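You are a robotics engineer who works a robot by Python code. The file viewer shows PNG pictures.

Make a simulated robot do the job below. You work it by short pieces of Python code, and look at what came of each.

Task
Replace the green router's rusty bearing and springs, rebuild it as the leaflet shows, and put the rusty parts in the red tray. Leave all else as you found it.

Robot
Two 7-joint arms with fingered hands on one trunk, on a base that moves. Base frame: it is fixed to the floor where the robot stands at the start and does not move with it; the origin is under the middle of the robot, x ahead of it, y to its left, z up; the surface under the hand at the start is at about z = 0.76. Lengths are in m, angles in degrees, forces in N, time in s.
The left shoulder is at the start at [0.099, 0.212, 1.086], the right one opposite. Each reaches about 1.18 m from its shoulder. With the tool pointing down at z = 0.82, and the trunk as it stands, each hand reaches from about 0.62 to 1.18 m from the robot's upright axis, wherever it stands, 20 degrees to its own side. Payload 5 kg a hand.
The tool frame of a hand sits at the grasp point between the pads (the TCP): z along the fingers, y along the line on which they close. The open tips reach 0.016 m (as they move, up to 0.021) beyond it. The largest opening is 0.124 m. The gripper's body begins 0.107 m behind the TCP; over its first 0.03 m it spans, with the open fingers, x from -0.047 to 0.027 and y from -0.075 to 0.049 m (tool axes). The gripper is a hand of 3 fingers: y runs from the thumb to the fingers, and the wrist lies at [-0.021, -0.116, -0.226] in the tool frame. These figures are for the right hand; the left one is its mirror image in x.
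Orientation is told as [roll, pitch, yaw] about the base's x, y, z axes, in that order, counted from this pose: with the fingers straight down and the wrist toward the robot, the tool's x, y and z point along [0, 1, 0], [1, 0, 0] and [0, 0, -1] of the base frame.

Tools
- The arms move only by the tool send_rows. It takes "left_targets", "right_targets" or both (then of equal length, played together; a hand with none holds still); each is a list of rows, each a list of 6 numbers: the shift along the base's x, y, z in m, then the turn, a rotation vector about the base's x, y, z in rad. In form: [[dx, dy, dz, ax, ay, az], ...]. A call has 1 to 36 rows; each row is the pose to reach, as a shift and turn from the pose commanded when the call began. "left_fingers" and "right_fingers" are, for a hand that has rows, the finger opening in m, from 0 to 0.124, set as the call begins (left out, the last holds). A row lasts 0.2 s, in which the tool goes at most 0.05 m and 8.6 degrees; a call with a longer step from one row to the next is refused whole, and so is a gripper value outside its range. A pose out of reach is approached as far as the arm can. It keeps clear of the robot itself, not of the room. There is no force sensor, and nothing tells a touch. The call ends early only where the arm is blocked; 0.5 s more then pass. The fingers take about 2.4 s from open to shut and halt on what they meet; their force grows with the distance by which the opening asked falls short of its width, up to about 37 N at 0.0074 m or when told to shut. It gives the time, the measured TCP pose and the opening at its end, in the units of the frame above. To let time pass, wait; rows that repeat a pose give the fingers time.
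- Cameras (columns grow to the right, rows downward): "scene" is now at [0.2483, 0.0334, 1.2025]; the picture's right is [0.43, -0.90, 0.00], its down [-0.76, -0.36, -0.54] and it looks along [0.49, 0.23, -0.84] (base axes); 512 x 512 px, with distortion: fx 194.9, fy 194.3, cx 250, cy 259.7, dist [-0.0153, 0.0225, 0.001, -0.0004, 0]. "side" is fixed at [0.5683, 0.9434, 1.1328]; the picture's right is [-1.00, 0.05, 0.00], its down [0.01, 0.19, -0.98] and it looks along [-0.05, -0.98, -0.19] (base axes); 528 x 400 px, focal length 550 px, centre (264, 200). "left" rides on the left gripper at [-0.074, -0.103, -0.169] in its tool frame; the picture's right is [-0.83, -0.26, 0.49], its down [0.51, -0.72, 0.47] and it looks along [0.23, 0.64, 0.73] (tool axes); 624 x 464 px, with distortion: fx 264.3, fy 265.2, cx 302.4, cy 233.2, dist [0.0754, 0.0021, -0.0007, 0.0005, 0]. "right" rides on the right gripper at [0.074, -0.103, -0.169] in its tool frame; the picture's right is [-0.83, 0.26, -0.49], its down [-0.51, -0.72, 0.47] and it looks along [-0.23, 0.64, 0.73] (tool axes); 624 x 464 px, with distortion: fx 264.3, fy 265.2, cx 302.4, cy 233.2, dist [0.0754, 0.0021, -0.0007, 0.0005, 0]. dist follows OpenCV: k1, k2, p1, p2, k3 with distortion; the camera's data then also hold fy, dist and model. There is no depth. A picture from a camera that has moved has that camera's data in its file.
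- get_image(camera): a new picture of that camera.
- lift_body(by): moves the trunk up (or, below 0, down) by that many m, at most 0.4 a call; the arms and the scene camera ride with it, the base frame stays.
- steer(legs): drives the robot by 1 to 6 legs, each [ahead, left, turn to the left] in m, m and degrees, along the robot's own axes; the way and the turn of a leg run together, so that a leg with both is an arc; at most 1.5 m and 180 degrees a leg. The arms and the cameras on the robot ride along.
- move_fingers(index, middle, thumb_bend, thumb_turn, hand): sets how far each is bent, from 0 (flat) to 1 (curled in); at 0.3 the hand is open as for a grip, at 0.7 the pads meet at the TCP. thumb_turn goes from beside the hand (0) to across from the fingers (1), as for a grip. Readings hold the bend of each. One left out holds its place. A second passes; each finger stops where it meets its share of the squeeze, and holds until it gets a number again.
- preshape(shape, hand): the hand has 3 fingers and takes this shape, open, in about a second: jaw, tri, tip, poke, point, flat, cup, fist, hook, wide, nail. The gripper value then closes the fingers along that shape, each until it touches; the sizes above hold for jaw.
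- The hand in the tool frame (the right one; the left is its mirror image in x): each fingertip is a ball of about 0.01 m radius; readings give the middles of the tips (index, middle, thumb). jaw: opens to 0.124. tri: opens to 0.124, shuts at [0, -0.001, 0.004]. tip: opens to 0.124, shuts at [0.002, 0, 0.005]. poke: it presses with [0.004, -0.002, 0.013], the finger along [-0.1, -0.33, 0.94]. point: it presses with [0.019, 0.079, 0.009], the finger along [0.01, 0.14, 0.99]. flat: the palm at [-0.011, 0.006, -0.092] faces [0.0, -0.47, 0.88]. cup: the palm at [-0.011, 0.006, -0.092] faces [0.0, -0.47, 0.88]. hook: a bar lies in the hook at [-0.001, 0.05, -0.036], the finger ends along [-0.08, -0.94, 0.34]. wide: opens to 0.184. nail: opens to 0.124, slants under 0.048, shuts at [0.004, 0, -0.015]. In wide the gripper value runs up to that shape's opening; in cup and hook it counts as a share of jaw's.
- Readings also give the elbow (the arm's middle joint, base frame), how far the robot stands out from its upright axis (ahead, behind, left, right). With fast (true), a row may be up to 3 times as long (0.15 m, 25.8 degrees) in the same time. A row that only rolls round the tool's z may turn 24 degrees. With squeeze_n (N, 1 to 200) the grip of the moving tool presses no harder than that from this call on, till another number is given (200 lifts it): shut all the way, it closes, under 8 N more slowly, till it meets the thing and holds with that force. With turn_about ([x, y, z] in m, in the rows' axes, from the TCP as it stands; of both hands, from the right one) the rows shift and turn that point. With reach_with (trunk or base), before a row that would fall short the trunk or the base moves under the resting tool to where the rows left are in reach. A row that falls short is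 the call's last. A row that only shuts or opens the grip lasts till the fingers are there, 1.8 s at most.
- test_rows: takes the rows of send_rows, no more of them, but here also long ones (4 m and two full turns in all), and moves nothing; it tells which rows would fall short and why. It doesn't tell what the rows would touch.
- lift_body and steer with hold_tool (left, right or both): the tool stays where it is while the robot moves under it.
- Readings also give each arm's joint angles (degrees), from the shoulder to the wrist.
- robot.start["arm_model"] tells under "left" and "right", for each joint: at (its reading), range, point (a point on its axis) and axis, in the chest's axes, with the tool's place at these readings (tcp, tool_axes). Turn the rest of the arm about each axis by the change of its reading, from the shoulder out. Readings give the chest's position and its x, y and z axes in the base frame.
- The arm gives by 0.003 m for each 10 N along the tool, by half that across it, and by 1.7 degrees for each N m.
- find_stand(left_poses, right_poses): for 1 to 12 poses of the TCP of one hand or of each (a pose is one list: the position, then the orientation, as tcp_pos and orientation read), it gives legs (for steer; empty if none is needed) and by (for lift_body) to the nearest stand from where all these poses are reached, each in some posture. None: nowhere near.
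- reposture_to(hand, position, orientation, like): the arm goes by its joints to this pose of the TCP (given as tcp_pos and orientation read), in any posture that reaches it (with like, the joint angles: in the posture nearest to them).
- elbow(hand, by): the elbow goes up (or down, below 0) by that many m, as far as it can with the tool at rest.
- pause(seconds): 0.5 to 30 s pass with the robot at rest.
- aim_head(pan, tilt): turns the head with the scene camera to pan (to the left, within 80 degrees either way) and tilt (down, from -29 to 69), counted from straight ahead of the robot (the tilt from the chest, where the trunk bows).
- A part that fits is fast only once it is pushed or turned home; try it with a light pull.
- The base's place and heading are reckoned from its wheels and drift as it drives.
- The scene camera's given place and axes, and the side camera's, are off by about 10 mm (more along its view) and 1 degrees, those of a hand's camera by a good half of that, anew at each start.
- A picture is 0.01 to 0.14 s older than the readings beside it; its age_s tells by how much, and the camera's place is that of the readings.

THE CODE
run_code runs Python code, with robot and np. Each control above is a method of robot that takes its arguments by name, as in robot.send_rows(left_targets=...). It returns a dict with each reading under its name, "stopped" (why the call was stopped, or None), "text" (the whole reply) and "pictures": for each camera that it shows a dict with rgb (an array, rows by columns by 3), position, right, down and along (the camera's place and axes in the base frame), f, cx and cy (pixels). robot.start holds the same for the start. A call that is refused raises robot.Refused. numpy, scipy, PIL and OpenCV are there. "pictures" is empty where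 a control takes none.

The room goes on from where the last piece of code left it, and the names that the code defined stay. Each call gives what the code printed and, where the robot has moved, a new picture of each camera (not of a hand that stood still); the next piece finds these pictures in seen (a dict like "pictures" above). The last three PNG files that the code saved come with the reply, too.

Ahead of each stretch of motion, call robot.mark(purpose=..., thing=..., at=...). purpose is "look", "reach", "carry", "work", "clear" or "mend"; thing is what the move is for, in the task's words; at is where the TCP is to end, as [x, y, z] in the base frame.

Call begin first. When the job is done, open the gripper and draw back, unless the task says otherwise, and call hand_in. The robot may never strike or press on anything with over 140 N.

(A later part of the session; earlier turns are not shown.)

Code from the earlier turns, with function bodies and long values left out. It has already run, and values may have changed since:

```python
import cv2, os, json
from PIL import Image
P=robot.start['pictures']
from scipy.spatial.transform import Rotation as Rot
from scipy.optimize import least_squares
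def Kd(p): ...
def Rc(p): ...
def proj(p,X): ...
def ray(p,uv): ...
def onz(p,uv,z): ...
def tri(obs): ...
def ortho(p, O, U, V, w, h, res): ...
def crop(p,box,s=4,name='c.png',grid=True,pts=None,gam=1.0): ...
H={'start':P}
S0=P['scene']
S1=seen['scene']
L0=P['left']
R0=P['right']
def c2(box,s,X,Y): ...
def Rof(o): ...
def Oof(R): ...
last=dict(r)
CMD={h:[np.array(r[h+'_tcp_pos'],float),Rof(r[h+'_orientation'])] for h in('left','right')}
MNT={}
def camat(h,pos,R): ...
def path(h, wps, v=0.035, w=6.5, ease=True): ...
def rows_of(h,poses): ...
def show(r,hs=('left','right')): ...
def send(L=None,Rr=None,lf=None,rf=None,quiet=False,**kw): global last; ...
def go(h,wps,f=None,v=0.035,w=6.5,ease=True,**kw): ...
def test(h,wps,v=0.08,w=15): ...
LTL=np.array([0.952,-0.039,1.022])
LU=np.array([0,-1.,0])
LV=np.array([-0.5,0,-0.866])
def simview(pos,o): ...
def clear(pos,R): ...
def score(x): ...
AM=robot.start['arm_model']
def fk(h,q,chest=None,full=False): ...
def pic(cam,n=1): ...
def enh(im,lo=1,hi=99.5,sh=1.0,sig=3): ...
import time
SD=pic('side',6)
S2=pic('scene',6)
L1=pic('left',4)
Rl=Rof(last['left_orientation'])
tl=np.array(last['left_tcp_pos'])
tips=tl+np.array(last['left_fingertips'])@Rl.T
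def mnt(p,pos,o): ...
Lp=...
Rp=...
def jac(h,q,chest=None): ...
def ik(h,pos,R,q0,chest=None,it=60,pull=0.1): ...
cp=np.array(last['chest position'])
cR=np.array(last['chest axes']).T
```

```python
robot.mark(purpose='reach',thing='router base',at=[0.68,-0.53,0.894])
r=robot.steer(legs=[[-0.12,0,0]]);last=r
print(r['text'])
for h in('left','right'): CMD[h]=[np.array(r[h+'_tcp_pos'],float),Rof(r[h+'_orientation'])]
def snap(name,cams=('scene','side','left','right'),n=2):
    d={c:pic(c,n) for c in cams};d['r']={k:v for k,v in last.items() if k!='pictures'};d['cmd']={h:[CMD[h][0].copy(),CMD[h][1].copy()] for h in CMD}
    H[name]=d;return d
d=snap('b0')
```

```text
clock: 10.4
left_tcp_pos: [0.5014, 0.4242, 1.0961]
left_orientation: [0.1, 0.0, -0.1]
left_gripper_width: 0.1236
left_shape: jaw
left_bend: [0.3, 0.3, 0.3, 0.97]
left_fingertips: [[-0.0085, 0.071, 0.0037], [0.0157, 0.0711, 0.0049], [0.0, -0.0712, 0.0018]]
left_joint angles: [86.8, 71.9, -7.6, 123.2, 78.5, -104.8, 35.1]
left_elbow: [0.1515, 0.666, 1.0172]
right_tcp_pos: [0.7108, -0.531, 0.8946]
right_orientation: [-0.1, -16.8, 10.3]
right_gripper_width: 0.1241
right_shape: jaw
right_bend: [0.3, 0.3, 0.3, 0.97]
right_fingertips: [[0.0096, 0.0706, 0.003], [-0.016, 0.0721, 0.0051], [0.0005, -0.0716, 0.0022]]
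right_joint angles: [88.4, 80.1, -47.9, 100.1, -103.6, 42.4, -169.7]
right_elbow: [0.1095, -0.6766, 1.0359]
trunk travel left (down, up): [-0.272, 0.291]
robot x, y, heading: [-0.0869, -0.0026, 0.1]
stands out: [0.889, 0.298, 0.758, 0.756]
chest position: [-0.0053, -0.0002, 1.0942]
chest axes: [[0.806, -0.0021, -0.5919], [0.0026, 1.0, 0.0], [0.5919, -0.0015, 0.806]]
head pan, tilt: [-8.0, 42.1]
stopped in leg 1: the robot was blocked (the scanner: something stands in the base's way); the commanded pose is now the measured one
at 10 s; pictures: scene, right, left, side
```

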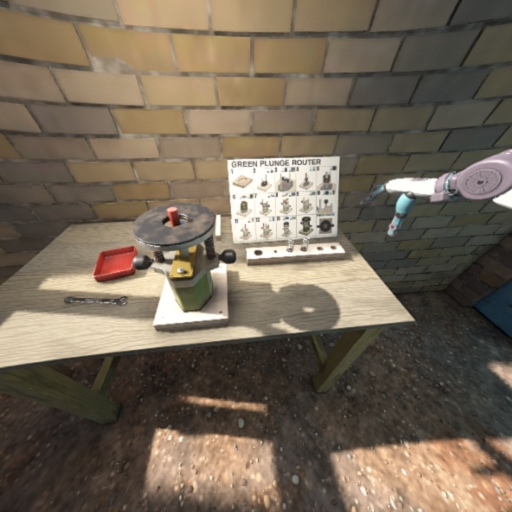

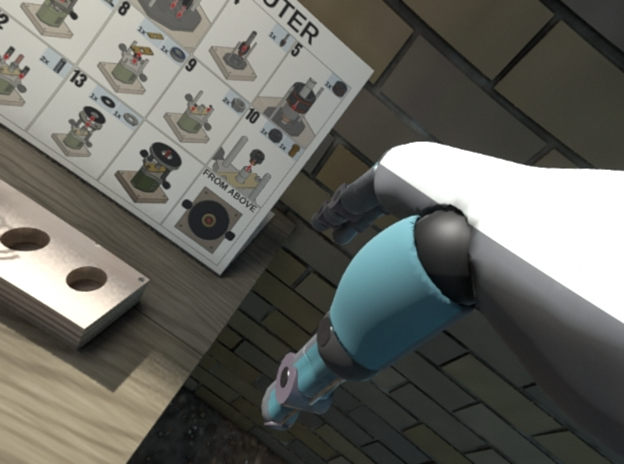

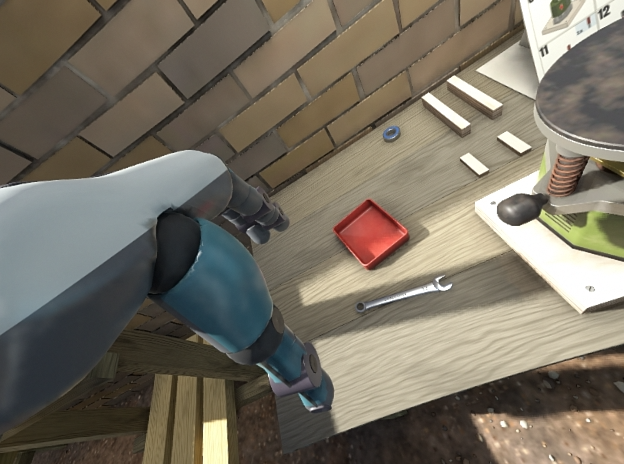

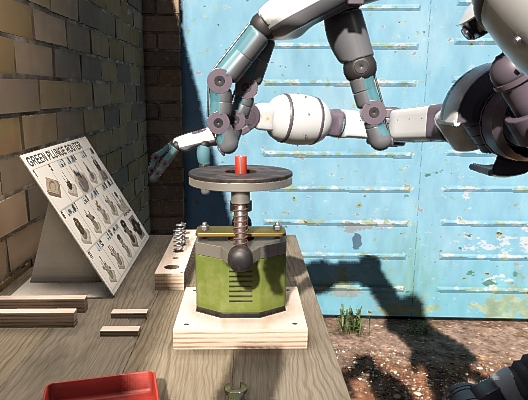

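```python
robot.mark(purpose='reach',thing='router base',at=[0.565,-0.05,1.03])
last=robot.preshape(shape='tip',hand='right')
last=robot.preshape(shape='tip',hand='left')
Lw=path('left',[([0.54,0.33,1.06],[-12,0,0])],v=0.018)
Rw=path('right',[([0.62,-0.25,0.99],[12,-6,4])],v=0.04)
print(len(Lw),len(Rw))
r=send(Lw,Rw)
d=snap('b1')
print(r['text'])
```

```text
9 10
t 14.8 stopped None
left [0.5408, 0.3311, 1.0609] [-12.1, -0.2, 0.0] w 0.1161 err mm [0.8 1.1 0.9] deg [-0.1 -0.2 -0. ] 
   tips [[0.0007, 0.0703, 0.0027], [0.0129, -0.004, -0.0561], [0.0, -0.0712, 0.0018]] q [88.0, 64.9, -14.3, 124.6, 77.7, -98.2, 47.1]
right [0.6218, -0.2483, 0.9908] [11.8, -6.1, 4.3] w 0.116 err mm [1.8 1.7 0.8] deg [-0.2 -0.1  0.3] 
   tips [[0.0002, 0.0722, 0.0032], [-0.0126, -0.0037, -0.0569], [0.0003, -0.0734, 0.0026]] q [102.2, 65.0, -45.9, 123.2, -112.2, 77.0, -128.6]
clock: 14.8
left_tcp_pos: [0.5408, 0.3311, 1.0609]
left_orientation: [-12.1, -0.2, 0.0]
left_gripper_width: 0.1161
left_shape: tip
left_bend: [0.31, 0.93, 0.3, 0.97]
left_fingertips: [[0.0007, 0.0703, 0.0027], [0.0129, -0.004, -0.0561], [0.0, -0.0712, 0.0018]]
left_joint angles: [88.0, 64.9, -14.3, 124.6, 77.7, -98.2, 47.1]
left_elbow: [0.1999, 0.6378, 0.981]
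right_tcp_pos: [0.6218, -0.2483, 0.9908]
right_orientation: [11.8, -6.1, 4.3]
right_gripper_width: 0.116
right_shape: tip
right_bend: [0.31, 0.93, 0.3, 0.97]
right_fingertips: [[0.0002, 0.0722, 0.0032], [-0.0126, -0.0037, -0.0569], [0.0003, -0.0734, 0.0026]]
right_joint angles: [102.2, 65.0, -45.9, 123.2, -112.2, 77.0, -128.6]
right_elbow: [0.2271, -0.635, 1.0131]
left joints allow a turn about the tool's z of: [190.0, -100.0]
right joints allow a turn about the tool's z of: [320.0, -30.0]
trunk travel left (down, up): [-0.272, 0.291]
robot x, y, heading: [-0.087, -0.0026, -0.0]
stands out: [0.791, 0.298, 0.738, 0.727]
chest position: [-0.0041, -0.0005, 1.0946]
chest axes: [[0.8055, -0.0023, -0.5926], [0.0027, 1.0, -0.0002], [0.5926, -0.0014, 0.8055]]
head pan, tilt: [-8.0, 42.1]
at 16 s; pictures: scene, right, left, side
```

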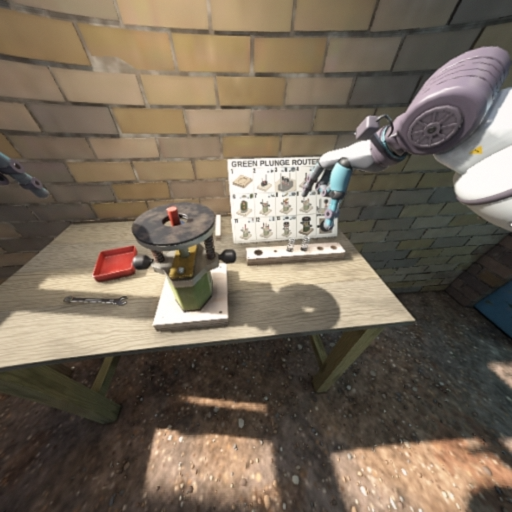

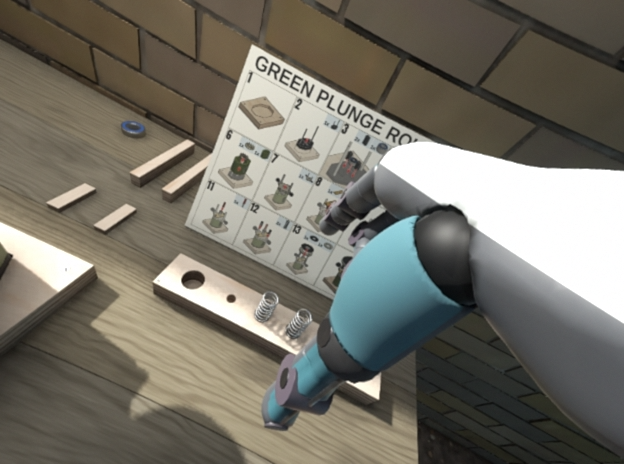

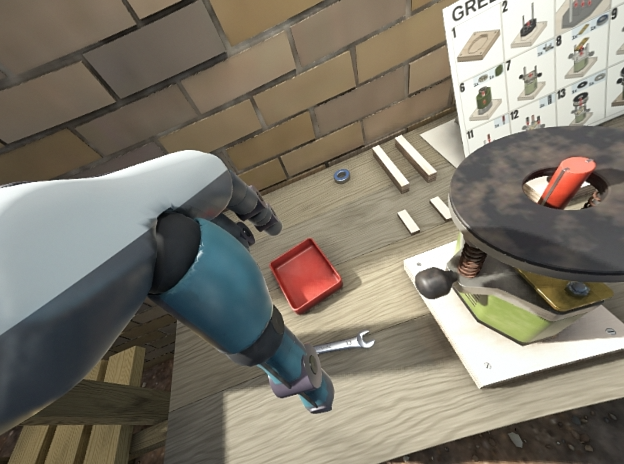

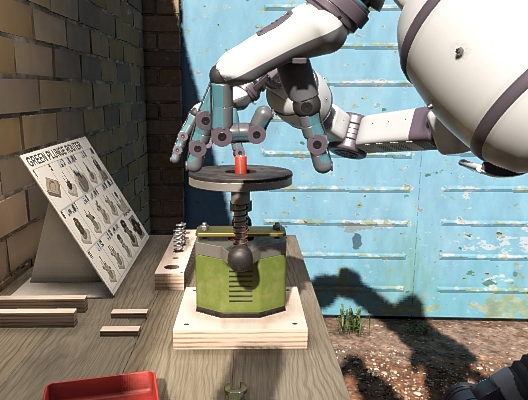

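```python
Lw=path('left',[([0.565,0.225,1.025],[-27,0,0])],v=0.02,w=4)
Rw=path('right',[([0.565,-0.045,1.025],[27,0,0])],v=0.037,w=4)
print(len(Lw),len(Rw))
r=send(Lw,Rw,lf=0.10,rf=0.10)
d=snap('b2')
```

```text
8 8
t 20.4 stopped None
left [0.5654, 0.2254, 1.024] [-26.7, 0.1, -0.2] w 0.0979 err mm [ 0.4  0.4 -1. ] deg [ 0.3  0.1 -0.2] 
   tips [[0.0002, 0.059, 0.0054], [0.0129, -0.004, -0.0561], [0.0001, -0.0609, 0.0034]] q [83.0, 56.0, -15.9, 126.9, 74.2, -90.1, 58.7]
right [0.5638, -0.0466, 1.0238] [26.9, 0.2, -0.2] w 0.1005 err mm [-1.2 -1.6 -1.2] deg [-0.1  0.2 -0.2] 
   tips [[0.0003, 0.0592, 0.0053], [-0.0126, -0.0037, -0.0569], [-0.0001, -0.0602, 0.0037]] q [107.1, 45.9, -48.2, 129.5, -114.8, 87.7, -98.3]
at 20 s; pictures: scene, right, left, side
```

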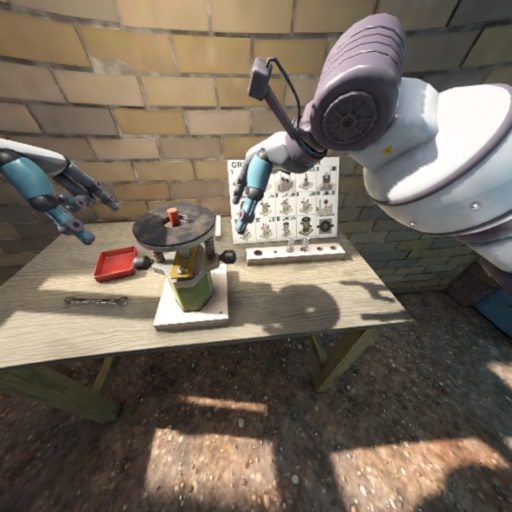

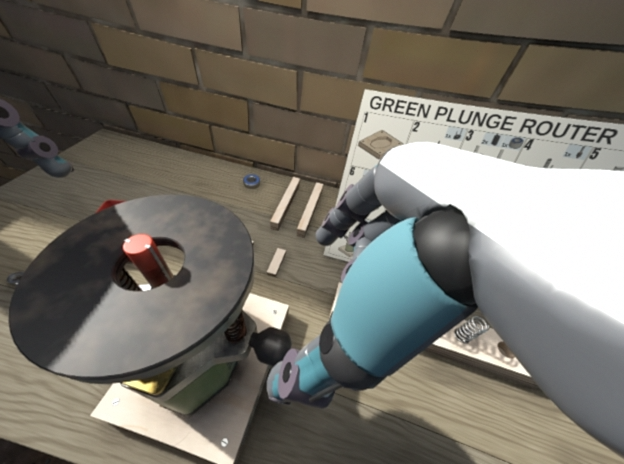

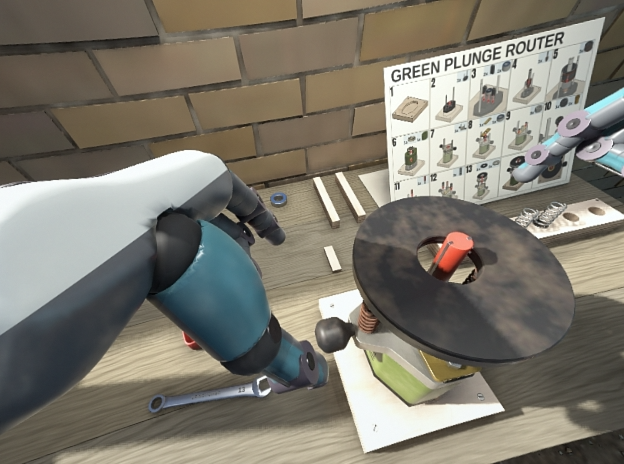

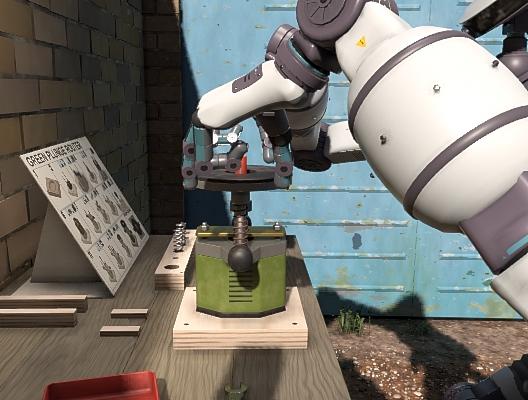

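```python
VIEWS=[('S0','scene',0,S0),('S1','scene',0,S1),('S2','scene',0,S2),('R0','right',0,R0),('L0','left',0,L1),('lf1','right',0,H['lf1']),('lf2','right',0,H['lf2']),('SD','side',1,SD)]
for k in('b0','b1','b2'):
    for c in('left','right','scene'):
        if c=='scene' and k=='b1': continue
        VIEWS.append((k+c[0],c,1,H[k][c]))
def orth2(p,O,U,V,w,h,res):
    nu,nv=int(w/res),int(h/res)
    uu,vv=np.meshgrid(np.arange(nu)*res,np.arange(nv)*res)
    X=np.array(O)+uu.reshape(-1,1)*np.array(U)+vv.reshape(-1,1)*np.array(V)
    Y=(X-p['position'])@Rc(p).T
    m=proj(p,X).astype(np.float32)
    m[(Y[:,2]<0.05)|(np.hypot(Y[:,0],Y[:,1])>2.0*np.abs(Y[:,2]))]=-100
    m=m.reshape(nv,nu,2)
    return cv2.remap(p['rgb'],m[...,0],m[...,1],cv2.INTER_CUBIC),m
ims=[orth2(v[3],[1.04,0.9,1.3],[0,-1,0],[0,0,-1],1.8,0.56,0.0025)[0] for v in VIEWS if v[0] in('S2','R0','L0','SD','b1l','b1r','b2l','b2r')]
Image.fromarray(np.vstack([np.hstack(ims[i:i+2]) for i in range(0,8,2)])).save('a.png')
crop(H['b2']['left'],(130,150,600,460),3,'b.png',gam=0.8,pts=proj(H['b2']['left'],np.vstack([np.array(last[h+'_tcp_pos'])+np.array(last[h+'_fingertips'])@Rof(last[h+'_orientation']).T for h in('left','right')])));
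crop(H['b2']['right'],(0,90,420,464),3,'c.png',gam=0.8,pts=proj(H['b2']['right'],np.vstack([np.array(last[h+'_tcp_pos'])+np.array(last[h+'_fingertips'])@Rof(last[h+'_orientation']).T for h in('left','right')])));
```

```text
at 20 s; pictures: a.png, b.png, c.png
```

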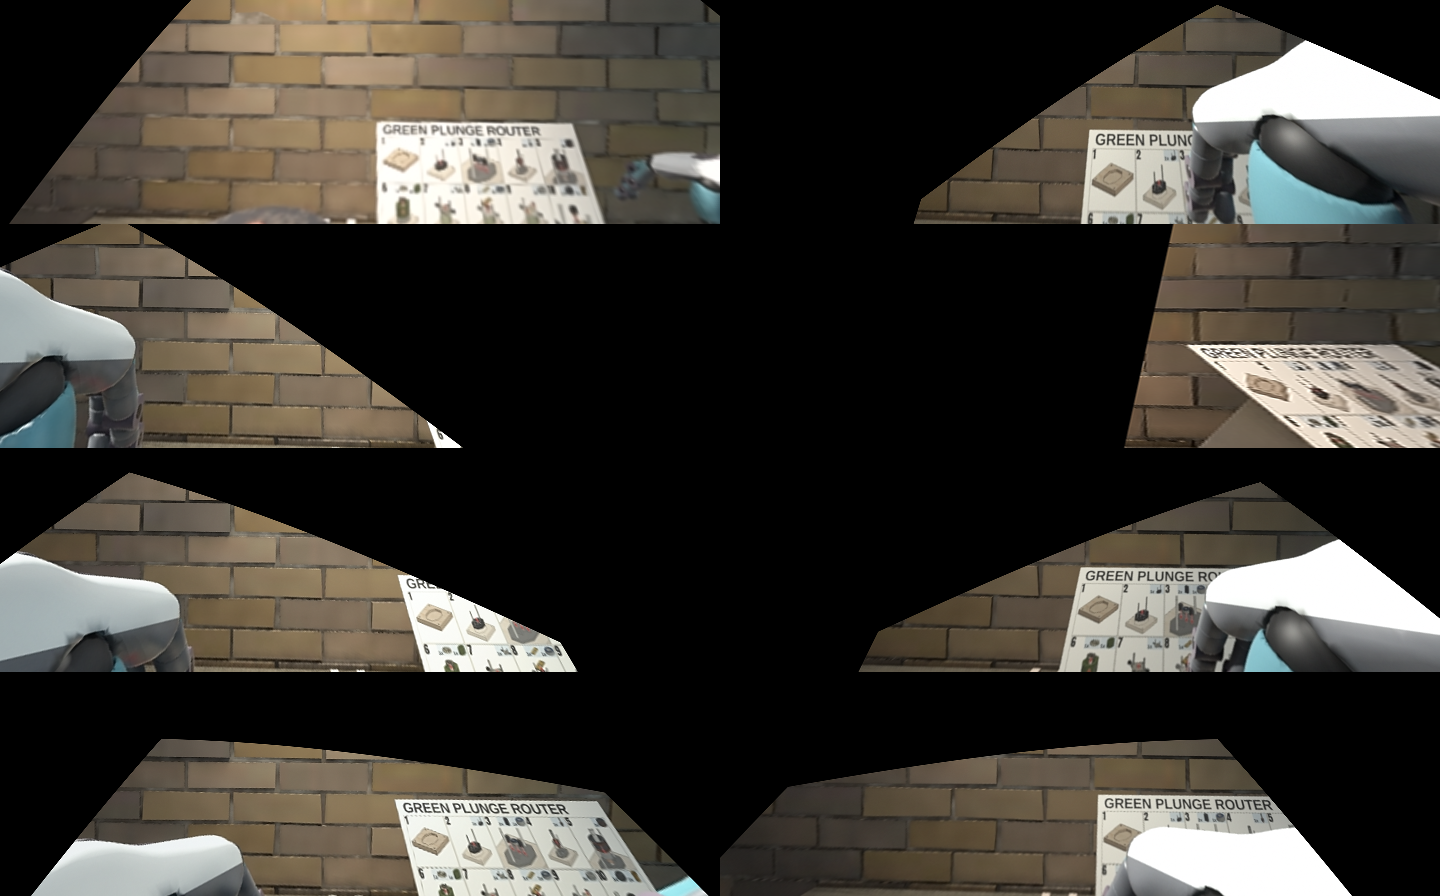

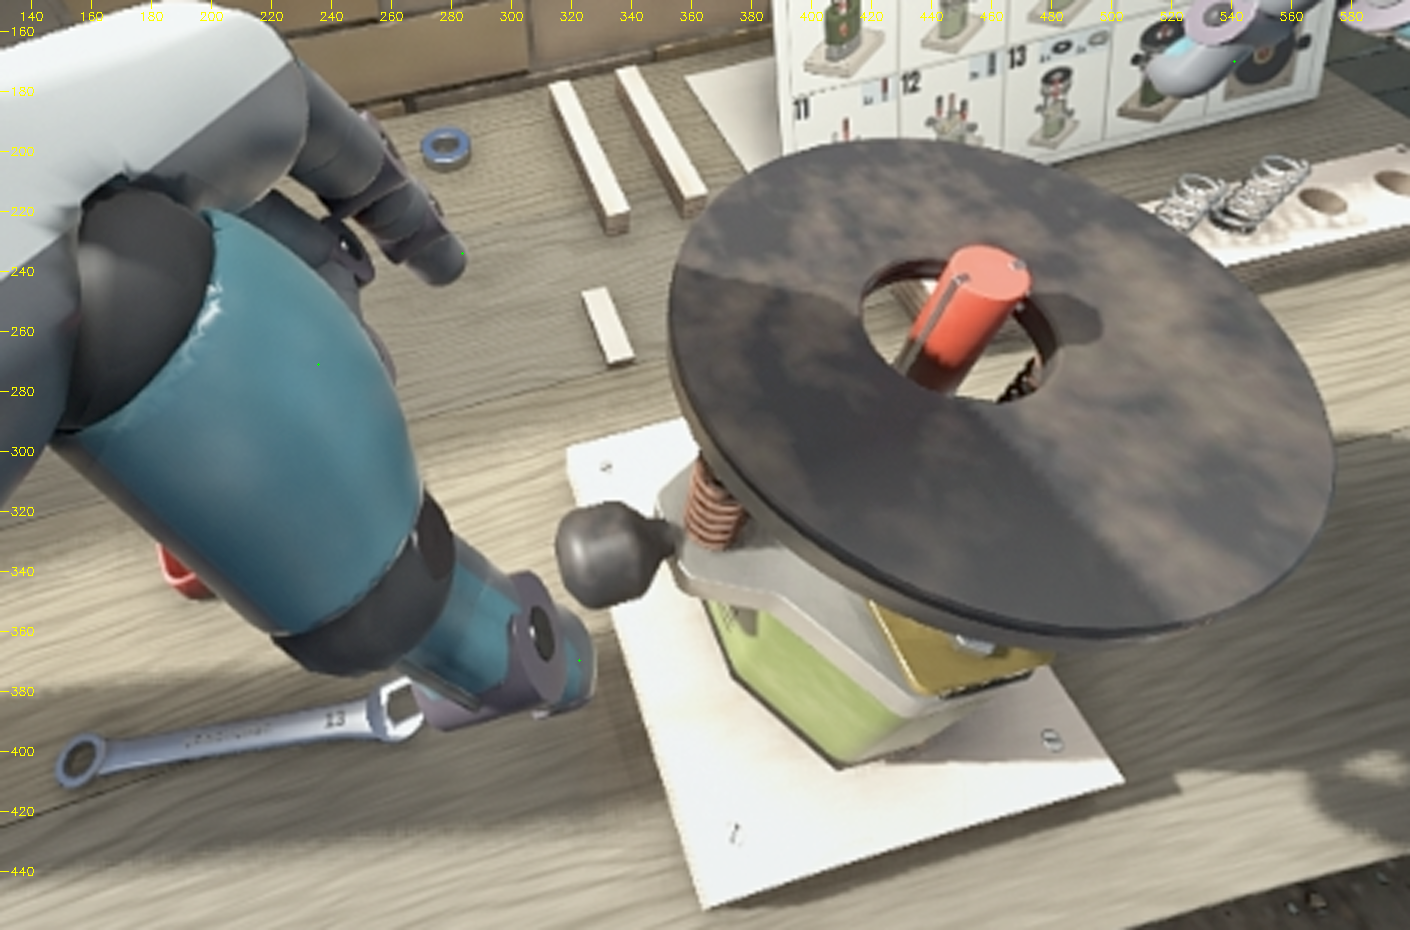

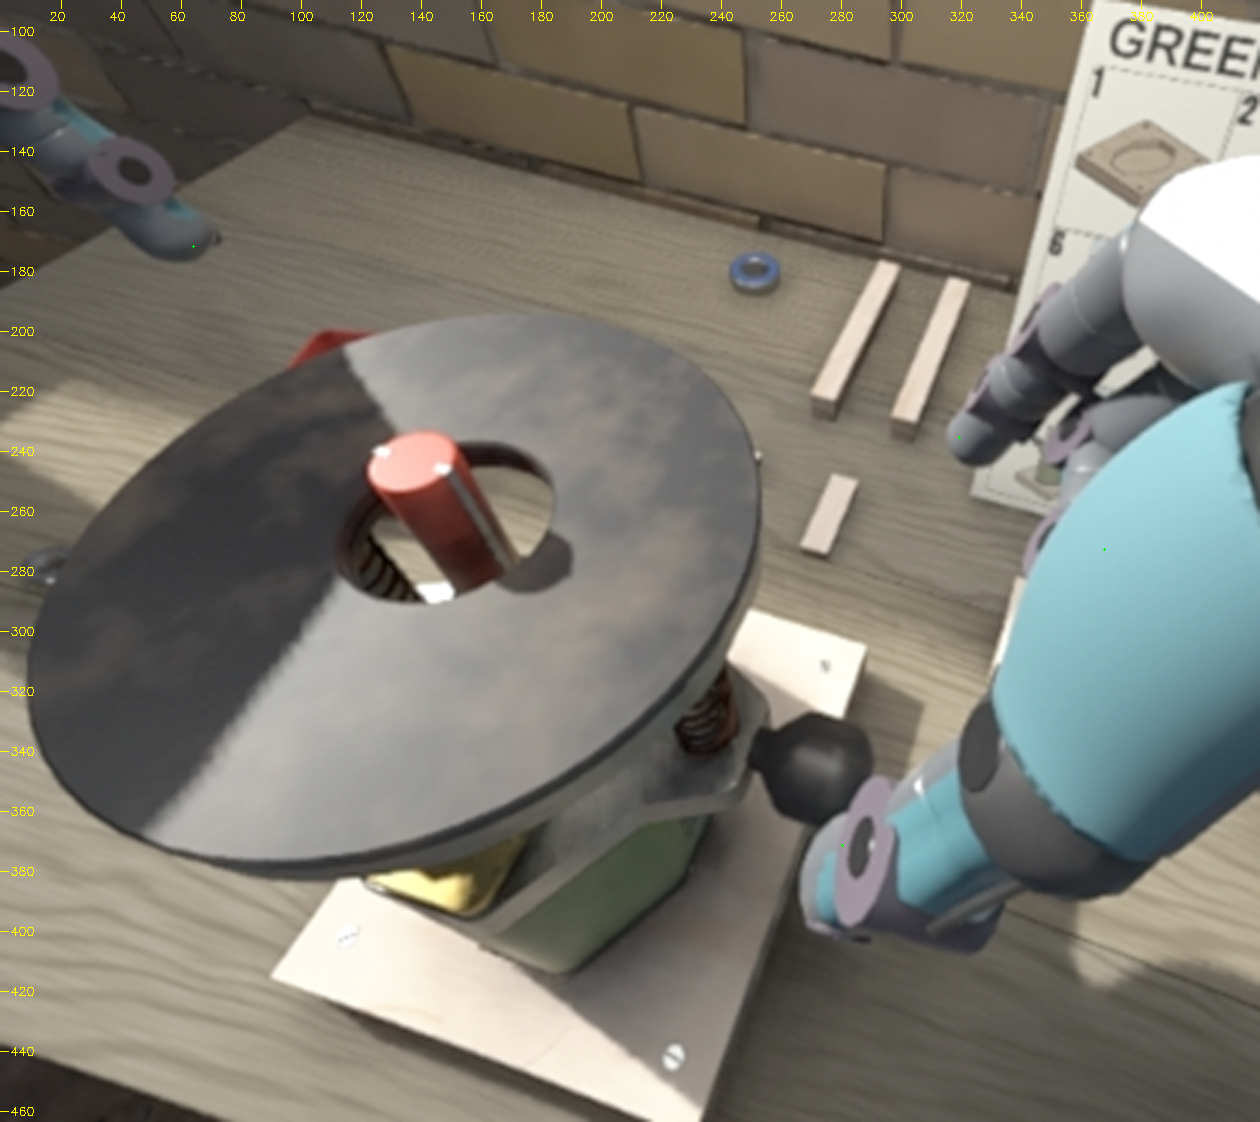

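```python
def adj(p,x):
    # camera corrected by x (shift, turn) in its own axes
    M=Rc(p);c=dict(p);c['position']=p['position']+x[:3]@M
    M2=Rot.from_rotvec(x[3:6]).as_matrix().T@M
    c['right'],c['down'],c['along']=M2;c['R']=M2;return c
def Rc(p):
    if 'R' in p: return p['R']
    M=np.array([p['right'],p['down'],p['along']],float)
    U,_,Vt=np.linalg.svd(M); return U@Vt
def camat(h,pos,R):
    c=dict(P[h]);c['position']=np.array(pos)+R@MNT[h][0];M=MNT[h][1]@R.T
    c['right'],c['down'],c['along']=M;c['R']=M;return c
VIEWS=[(a,b,c,dict(d,R=Rc(d))) for a,b,c,d in VIEWS]
CAMI={'left':0,'right':1,'scene':2,'side':3}
PL0={'wall':([1.04,0,1.0],[0,-1,0],[0,0,-1]),'leaf':(LTL,LU,LV/np.linalg.norm(LV)),'table':([0.7,0,0.76],[0,-1,0],[-1,0,0])}
def plane(name,x):
    O,U,V=[np.array(a,float) for a in PL0[name]];n=np.cross(U,V)
    Rr=Rot.from_rotvec(x[1]*U+x[2]*V).as_matrix()
    return O+x[0]*n,Rr@U,Rr@V,Rr@n
def unpack(x,VW):
    mo=x[:24].reshape(4,6);dr=x[24:27];pl={k:plane(k,x[27+3*i:30+3*i]) for i,k in enumerate(PL0)}
    cams=[]
    for i,(nm,cam,ep,p) in enumerate(VW):
        c=adj(p,mo[CAMI[cam]]+x[36+6*i:42+6*i])
        if ep==0:
            Rz=Rot.from_rotvec([0,0,dr[2]]).as_matrix();c['position']=Rz@c['position']+[dr[0],dr[1],0];c['R']=c['R']@Rz.T
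        cams.append(c)
    return cams,pl
def hit(c,n_,pl):
    v=np.c_[n_,np.ones(len(n_))]@c['R'];t=((pl[0]-c['position'])@pl[3])/(v@pl[3]);return c['position']+v*t[:,None]
def norm(p,uv):
    K,d=Kd(p);return cv2.undistortPointsIter(np.array(uv,float).reshape(-1,1,2),K,d,None,None,(3,100,1e-10)).reshape(-1,2)
maskR=np.zeros((464,624),np.uint8)
cv2.fillPoly(maskR,[np.array([(305,222),(375,155),(400,135),(624,160),(624,464),(580,464),(460,320),(365,392),(335,420),(285,437),(255,425),(262,365),(318,315),(340,255),(312,250)])],255)
maskL=cv2.warpAffine(maskR,np.array([[-1,0,604.],[0,1,0]]),(624,464),borderMode=cv2.BORDER_REPLICATE)
def gray(p):
    if 'g' not in p: p['g']=np.log(cv2.cvtColor(p['rgb'],cv2.COLOR_RGB2GRAY).astype(np.float32)+12)
    return p['g']
def patch(c,g,cam,X,pl,res,half):
    a=np.arange(-half,half+1)*res;uu,vv=np.meshgrid(a,a)
    Q=X+uu.reshape(-1,1)*pl[1]+vv.reshape(-1,1)*pl[2]
    Y=(Q-c['position'])@c['R'].T
    if Y[:,2].min()<0.05 or (np.hypot(Y[:,0],Y[:,1])/Y[:,2]).max()>1.75: return None
    m=proj(c,Q).astype(np.float32).reshape(len(a),len(a),2)
    if m.min()<1 or m[...,0].max()>g.shape[1]-2 or m[...,1].max()>g.shape[0]-2: return None
    if cam in('left','right') and (maskL if cam=='left' else maskR)[m[::4,::4,1].astype(int),m[::4,::4,0].astype(int)].any(): return None
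    im=cv2.remap(g,m[...,0],m[...,1],cv2.INTER_CUBIC)
    return cv2.GaussianBlur(im,(0,0),1.0)-cv2.GaussianBlur(im,(0,0),4)
def pres(c,X,pl):
    m=proj(c,[X,X+1e-3*pl[1],X+1e-3*pl[2]]);return np.linalg.svd(m[1:]-m[0])[1][1]
def ncc(a,b):
    s=cv2.matchTemplate(b,a,cv2.TM_CCOEFF_NORMED);j,i=np.unravel_index(s.argmax(),s.shape)
    if min(i,j)==0 or i==s.shape[1]-1 or j==s.shape[0]-1: return None
    gx=(s[j,i+1]-s[j,i-1])/2;gy=(s[j+1,i]-s[j-1,i])/2
    Hh=np.array([[s[j,i+1]+s[j,i-1]-2*s[j,i],(s[j+1,i+1]+s[j-1,i-1]-s[j+1,i-1]-s[j-1,i+1])/4],[0,s[j+1,i]+s[j-1,i]-2*s[j,i]]]);Hh[1,0]=Hh[0,1]
    ev=np.linalg.eigvalsh(-Hh)
    if ev[0]<0.008: return None
    dd=-np.linalg.solve(Hh,[gx,gy])
    if np.abs(dd).max()>1: return None
    return s[j,i],np.array([i,j])+dd-(s.shape[0]-1)/2
GRID={'wall':[(u,v) for u in np.arange(-0.9,0.9,0.07) for v in np.arange(-0.35,0.2,0.07)],'leaf':[(u,v) for u in np.arange(0.04,0.41,0.035) for v in np.arange(0.035,0.29,0.035)],'table':[(u,v) for u in np.arange(-0.62,0.45,0.04) for v in np.arange(-0.3,0.27,0.04)]}
RES={'wall':0.0025,'leaf':0.0013,'table':0.0014}
def matches(x,VW,search,thr=0.8):
    cams,pl=unpack(x,VW);M=[]
    for k in PL0:
        for u,v in GRID[k]:
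            X=pl[k][0]+u*pl[k][1]+v*pl[k][2];res=RES[k];half=18;cand=[]
            for i,vw in enumerate(VW):
                b=patch(cams[i],gray(vw[3]),vw[1],X,pl[k],res,half+search)
                if b is not None: cand.append((pres(cams[i],X,pl[k]),i,b))
            cand.sort(key=lambda t:-t[0]);used=set()
            for ai in range(min(3,len(cand))):
                _,i,bi=cand[ai]
                if i in used: continue
                a=bi[search:-search,search:-search]
                if a.std()<0.008: continue
                for _,j,b in cand[ai+1:]:
                    if j in used: continue
                    o=ncc(a,b)
                    if o and o[0]>thr:
                        used.add(j);Xj=X+res*(o[1][0]*pl[k][1]+o[1][1]*pl[k][2])
                        M.append((k,i,j,proj(cams[i],X)[0],proj(cams[j],Xj)[0]))
    return M
x=np.zeros(36+6*len(VIEWS))
t0=time.time();M=matches(x,VIEWS,10);print(len(M),time.time()-t0)
from collections import Counter
print(Counter((m[0],VIEWS[m[2]][0]) for m in M))
```

```text
1251 18.666274309158325
Counter({('wall', 'b0s'): 89, ('table', 'b0l'): 83, ('leaf', 'S2'): 74, ('leaf', 'b0s'): 65, ('table', 'S1'): 64, ('leaf', 'S1'): 60, ('table', 'b1l'): 59, ('leaf', 'b2l'): 58, ('wall', 'S1'): 56, ('leaf', 'SD'): 53, ('table', 'b2s'): 49, ('table', 'b0s'): 43, ('wall', 'b2s'): 40, ('leaf', 'S0'): 39, ('table', 'b1r'): 36, ('leaf', 'b2s'): 34, ('table', 'S0'): 34, ('table', 'S2'): 34, ('leaf', 'b0r'): 31, ('leaf', 'b1r'): 30, ('leaf', 'R0'): 25, ('table', 'b2r'): 25, ('leaf', 'b1l'): 24, ('wall', 'S0'): 22, ('wall', 'S2'): 22, ('table', 'SD'): 17, ('table', 'b2l'): 16, ('wall', 'b2r'): 15, ('wall', 'b0l'): 11, ('wall', 'b1l'): 10, ('table', 'L0'): 10, ('wall', 'L0'): 6, ('wall', 'b2l'): 5, ('wall', 'b1r'): 2, ('wall', 'b0r'):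 2, ('wall', 'SD'): 2, ('leaf', 'lf1'): 2, ('table', 'R0'): 2, ('table', 'b0r'): 2})
at 20 s; pictures: none, as the robot has not moved
```

```python
def tiles(items,half=14,s=9,cols=5,name='a.png',gam=0.8):
    T=[]
    for lab,p,uv in items:
        u,v=int(round(uv[0])),int(round(uv[1]))
        im=np.pad(p['rgb'],((half+50,)*2,(half+50,)*2,(0,0)))
        c=cv2.resize(im[v+50:v+50+2*half+1,u+50:u+50+2*half+1],None,fx=s,fy=s,interpolation=cv2.INTER_CUBIC)
        c=(255*(c/255.)**gam).astype(np.uint8).copy()
        for k in range(-half,half+1):
            if (u+k)%5==0: X=int((k+half+.5)*s);cv2.line(c,(X,0),(X,6),(255,255,0),1);cv2.putText(c,str(u+k),(X-11,17),0,0.36,(255,0,255),1)
            if (v+k)%5==0: Y=int((k+half+.5)*s);cv2.line(c,(0,Y),(6,Y),(255,255,0),1);cv2.putText(c,str(v+k),(7,Y+4),0,0.36,(255,0,255),1)
        cv2.circle(c,(int((uv[0]-u+half+.5)*s),int((uv[1]-v+half+.5)*s)),1,(0,255,0),-1)
        cv2.putText(c,lab,(35,c.shape[0]-5),0,0.45,(0,255,255),1);T.append(c)
    while len(T)%cols: T.append(T[0]*0)
    Image.fromarray(np.vstack([np.hstack(T[i:i+cols]) for i in range(0,len(T),cols)])).save(name)
VD={v[0]:v[3] for v in VIEWS}
MAN={'scFL':{'b2l':(331.3,305),'SD':(185.7,323.7),'L0':(538.7,240.3),'b1l':(419,264),'b0l':(493,203)},
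'scNL':{'b2l':(374.5,427),'SD':(294,323),'b1l':(488,365),'b0l':(590,288),'b2r':(115.3,401.3)},
'scNR':{'b2l':(480,396),'b2r':(224,441.5),'SD':(287.3,289.5),'b1l':(610,331),'S2':(221.5,345.3),'S0':(296.7,285.5)},
'scFR':{'b2r':(274.5,311.3),'SD':(194,289.7),'b1r':(66,270),'R0':(53,315)},
'bit':{'b2l':(458.8,240.5),'b2r':(138,243.3),'SD':(240.2,155.2),'S2':(163.8,233.8),'S0':(303.3,154.5),'b1l':(576,164),'b0s':(172,209)}}
it=[(k+' '+n,VD[n],uv) for k in MAN for n,uv in MAN[k].items()]
tiles(it[:20],name='a.png');tiles(it[20:],half=20,s=8,cols=4,name='b.png')
def tipsw(r,h): return np.array(r[h+'_tcp_pos'])+np.array(r[h+'_fingertips'])@Rof(r[h+'_orientation']).T
it=[]
for k,c,h,i in [('b2','left','left',0),('b1','left','left',0),('b2','left','right',0),('b2','right','right',0),('b1','right','right',0),('b2','right','left',0),('b0','side','left',2),('b0','side','left',1),('b1','side','left',2),('b1','side','left',0),('b2','scene','left',2),('b2','scene','right',2)]:
    it.append((f'{k} {c} {h} {i}',H[k][c],proj(H[k][c],tipsw(H[k]['r'],h)[i])[0]))
tiles(it,half=22,s=8,cols=4,name='c.png',gam=0.6)
```

```text
at 20 s; pictures: a.png, b.png, c.png
```

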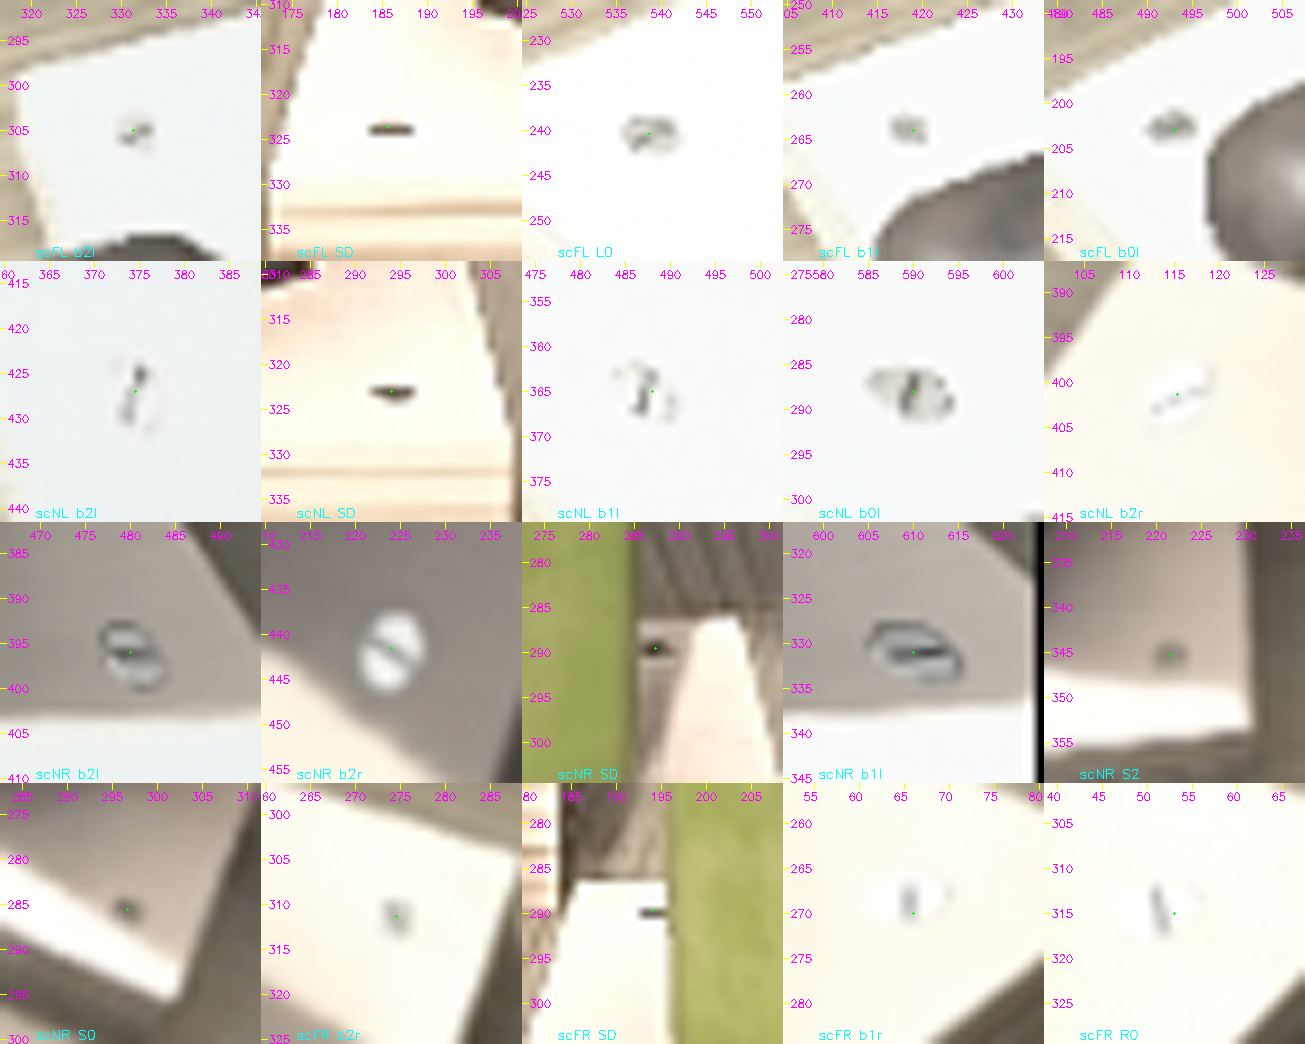

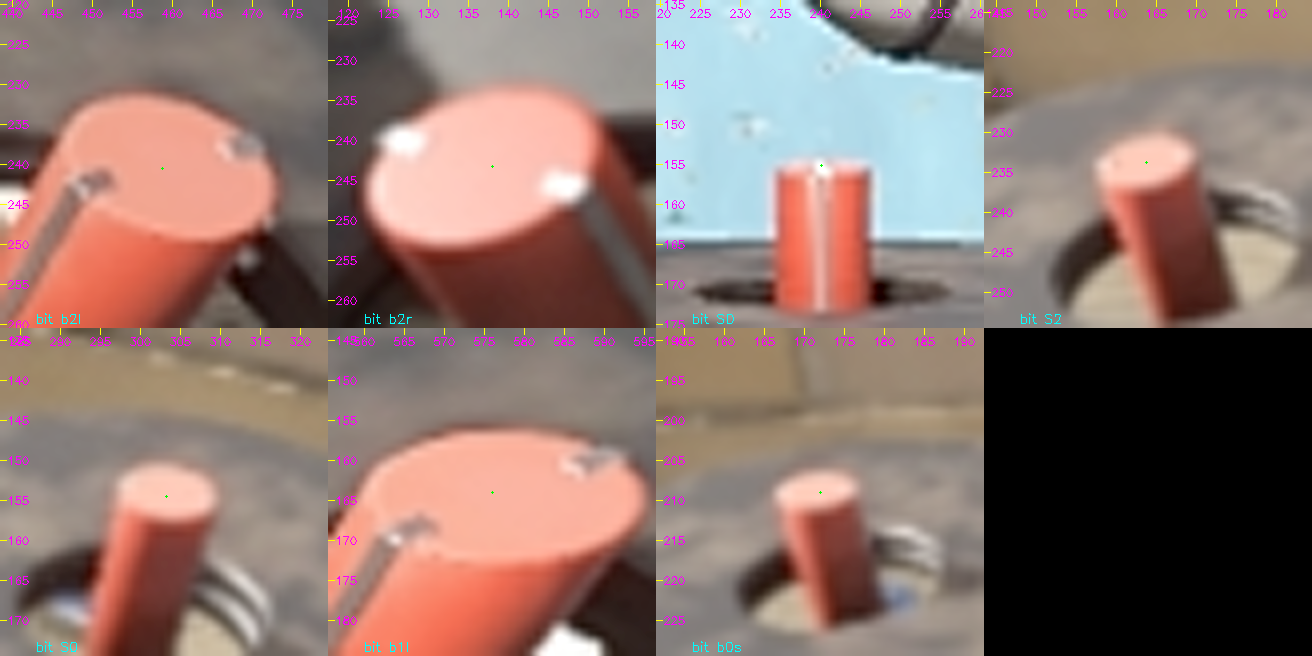

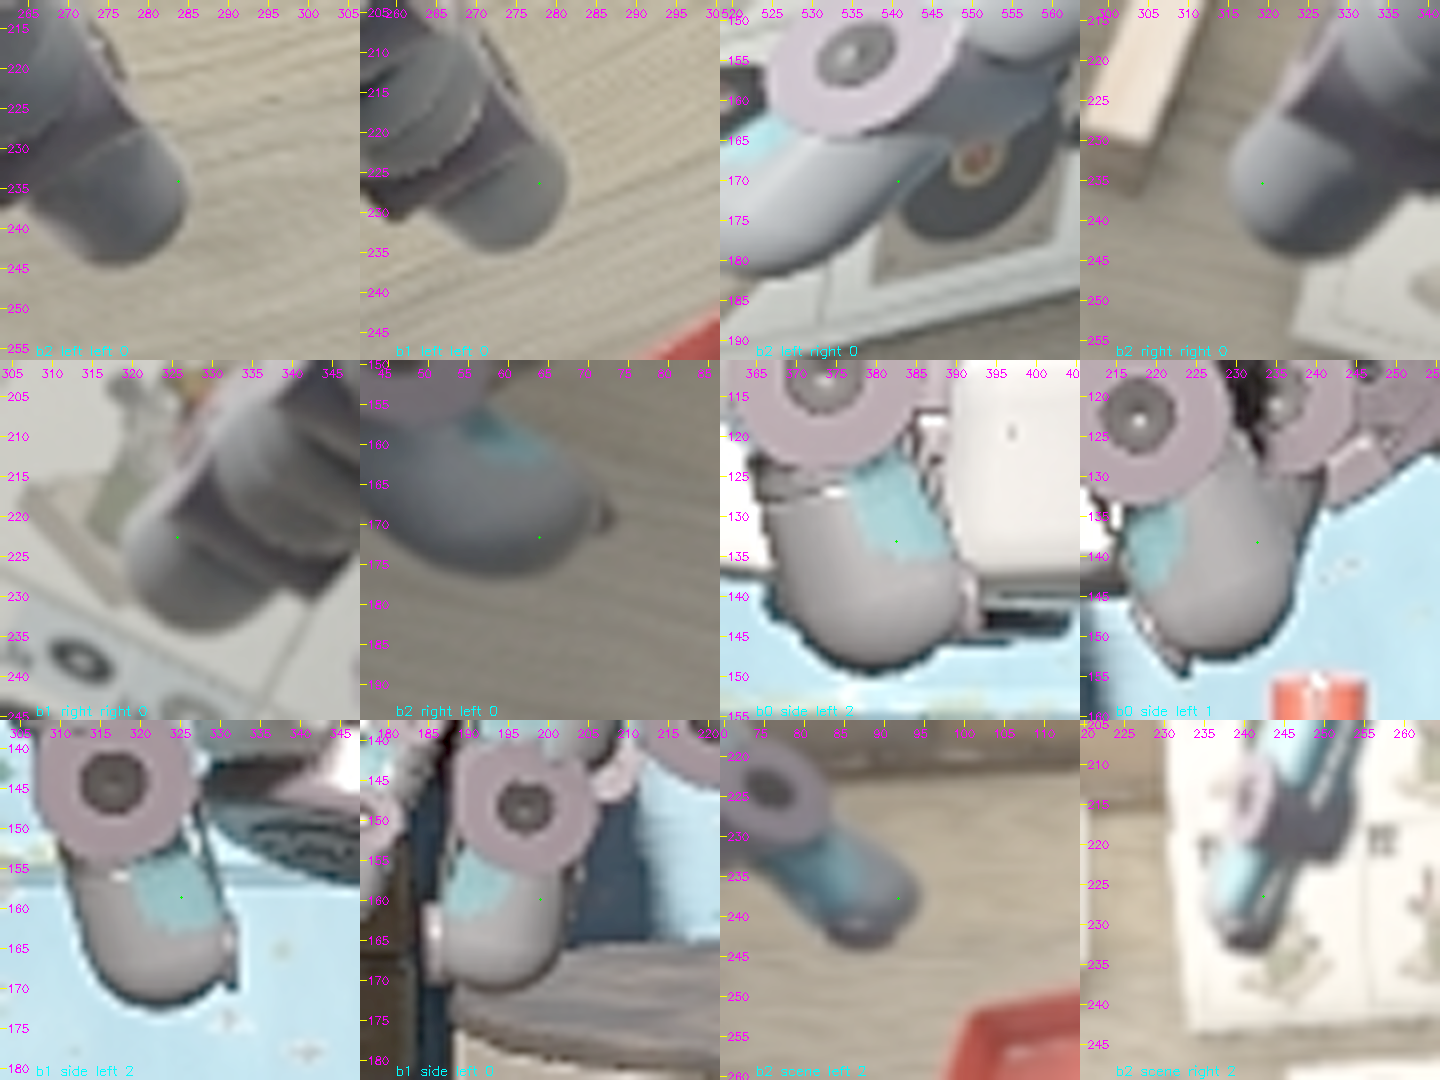

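```python
MAN={'scFL':{'b2l':(331.5,305.3),'SD':(186.0,324.0),'L0':(538.7,240.3),'b1l':(418.6,263.9),'b0l':(492.7,202.6)},
'scNL':{'b2l':(374.4,427.2),'SD':(294.1,323.1),'b1l':(487.3,365.2),'b0l':(589.7,288.3),'b2r':(115.4,401.3)},
'scNR':{'b2l':(480.1,396.4),'b2r':(223.9,441.7),'SD':(287.3,289.6),'b1l':(610.1,331.1),'S2':(221.6,345.3),'S0':(296.7,285.7)},
'scFR':{'b2r':(274.6,311.5),'SD':(194.2,290.0),'b1r':(65.7,268.8),'R0':(51.5,314.8)},
'bit':{'b2l':(459.4,240.4),'b2r':(136.9,243.2),'SD':(240.2,155.6),'S2':(163.9,233.6),'S0':(303.2,153.9),'b1l':(577.2,164.6),'b0s':(171.6,208.7)}}
TIPO=[('b2l',tipsw(H['b2']['r'],'left')[0],(275.7,235.4),1.0),('b1l',tipsw(H['b1']['r'],'left')[0],(272.6,224.2),1.0),
('b2r',tipsw(H['b2']['r'],'right')[0],(324.1,235.3),1.0),('b1r',tipsw(H['b1']['r'],'right')[0],(327.6,225.5),1.0),
('SD',tipsw(H['b0']['r'],'left')[2],(379.3,139.0),1.3),('SD',tipsw(H['b0']['r'],'left')[1],(226.6,142.3),1.3),
('SD',tipsw(H['b1']['r'],'left')[2],(321.8,163.4),1.3),('SD',tipsw(H['b1']['r'],'left')[0],(193.6,163.4),1.3),('b2r',tipsw(H['b2']['r'],'left')[0],(59.5,167.5),1.7)]
def tri2(cs,ns):
    A=np.zeros((3,3));b=np.zeros(3)
    for c,n_ in zip(cs,ns):
        v=np.r_[n_,1]@c['R'];v/=np.linalg.norm(v);Mx=np.eye(3)-np.outer(v,v);A+=Mx;b+=Mx@c['position']
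    return np.linalg.solve(A,b)
def solveBA(x,VW,M,sp=0.0006,sr=0.0015):
    idx={v[0]:i for i,v in enumerate(VW)};G={}
    for k,i,j,a,b in M: G.setdefault((k,i,j),[]).append((a,b))
    G={key:(norm(VW[key[1]][3],[t[0] for t in v]),np.array([t[1] for t in v])) for key,v in G.items()}
    MN={k:[(idx[n],norm(VW[idx[n]][3],uv)[0],np.array(uv)) for n,uv in o.items()] for k,o in MAN.items()}
    sig=np.r_[[.005]*3,[.008]*3,[.005]*3,[.008]*3,[.01]*3,[.015]*3,[.01]*3,[.015]*3,.005,.005,.005,[.03,.03,.03]*2,.02,.0005,.0005,([sp]*3+[sr]*3)*len(VW)]
    def f(x,det=False):
        cams,pl=unpack(x,VW);out=[]
        for (k,i,j),(n_,b) in G.items():
            e=(proj(cams[j],hit(cams[i],n_,pl[k]))-b)/(0.35 if k!='wall' else 0.6)
            s=np.sum(e*e,1,keepdims=True)+1e-12
            out.append((e*np.sqrt(np.log1p(s/2)*2/s)).ravel()*0.6)
            if det: det_.setdefault(k,[]).extend(np.sqrt(s[:,0])*(0.35 if k!='wall' else 0.6))
        for k,o in MN.items():
            X=tri2([cams[t[0]] for t in o],[t[1] for t in o]);e=np.array([proj(cams[t[0]],X)[0]-t[2] for t in o]);out.append(e.ravel()/0.3)
            if det: print(k,X,np.abs(e).max().round(2))
        for n,X,uv,s in TIPO:
            e=proj(cams[idx[n]],X)[0]-uv;out.append(e/s)
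            if det: print('tip',n,e.round(1))
        out.append(x/sig);return np.concatenate(out)
    det_={}
    s=least_squares(f,x,x_scale=sig,method='trf',max_nfev=40)
    f(s.x,True);print({k:(len(v),np.median(v).round(2)) for k,v in det_.items()},'cost',s.cost)
    cov=np.linalg.inv(s.jac.T@s.jac);sd=np.sqrt(np.diag(cov))
    for c,i in CAMI.items(): print(c,(s.x[6*i:6*i+3]*1e3).round(1),np.degrees(s.x[6*i+3:6*i+6]).round(2),'sd',(sd[6*i:6*i+3]*1e3).round(1))
    print('drive',s.x[24:27],'planes',s.x[27:36])
    for i,v in enumerate(VW): print(' ',v[0],(s.x[36+6*i:39+6*i]*1e3).round(1),np.degrees(s.x[39+6*i:42+6*i]).round(2))
    return s.x
t0=time.time();x=solveBA(x,VIEWS,M);print(time.time()-t0)
```

```text
scFL [0.6403 0.155  0.7922] 0.34
scNL [0.4762 0.1592 0.7923] 0.29
scNR [0.4724 0.0155 0.792 ] 0.27
scFR [0.6366 0.011  0.7922] 0.23
bit [0.5559 0.0852 1.0387] 0.23
tip b2l [ 1.  -0.1]
tip b1l [-1.1  1.9]
tip b2r [-0.1  0.6]
tip b1r [ 1.3 -2. ]
tip SD [-0.6 -0.7]
tip SD [1.1 0.8]
tip SD [-1.1 -0.4]
tip SD [0.  0.4]
tip b2r [-0.2  0.9]
{'wall': (282, np.float64(0.25)), 'leaf': (495, np.float64(0.15)), 'table': (474, np.float64(0.43))} cost 317.54553426443715
left [ 4.9 -0.9 -6.1] [-0.13  0.5  -0.12] sd [0.7 0.6 0.7]
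right [-3.8 -1.8  8.3] [-0.25  0.13 -0.26] sd [0.7 0.7 0.9]
scene [ 3.5 -0.3  3.4] [ 0.15  0.09 -0.45] sd [0.8 0.8 0.8]
side [-0.6 -5.6  4.5] [-0.07  0.56 -0.17] sd [1.3 1.2 1.6]
drive [-0.0011 -0.0005 -0.0007] planes [-0.0229  0.0014  0.0304 -0.0128  0.0013  0.0086 -0.0006  0.0001  0.0001]
  S0 [-0.1  0.4  0.1] [ 0.02 -0.02  0.  ]
  S1 [-0.  -0.1  0.2] [ 0.01 -0.01  0.  ]
  S2 [ 0.1 -0.2  0.2] [ 0.    0.01 -0.02]
  R0 [-0.1  0.  -0.4] [-0.   -0.03 -0.  ]
  L0 [ 0.4 -0.   0.5] [ 0.01 -0.05  0.02]
  lf1 [-0.5  0.1  0.3] [-0.01 -0.05  0.  ]
  lf2 [-0.2  0.5  0.2] [-0.05 -0.   -0.  ]
  SD [-0. -0.  0.] [-0.    0.01 -0.  ]
  b0l [ 0.1  0.1 -0.7] [-0.05  0.02 -0.01]
  b0r [ 0.5 -0.7 -0.1] [0.09 0.06 0.03]
  b0s [ 0.2  0.  -0.2] [-0.01  0.02 -0.01]
  b1l [-0.5  0.5  0.5] [-0.04  0.04  0.01]
  b1r [ 0.7 -0.3 -0.2] [-0.    0.05 -0.01]
  b2l [ 0.1 -0.5 -0.4] [ 0.08  0.02 -0.03]
  b2r [-0.4  0.3  0.3] [-0.02 -0.03 -0.03]
  b2s [-0.1 -0.1 -0.2] [-0.03  0.    0.02]
69.1706473827362
at 20 s; pictures: none, as the robot has not moved
```

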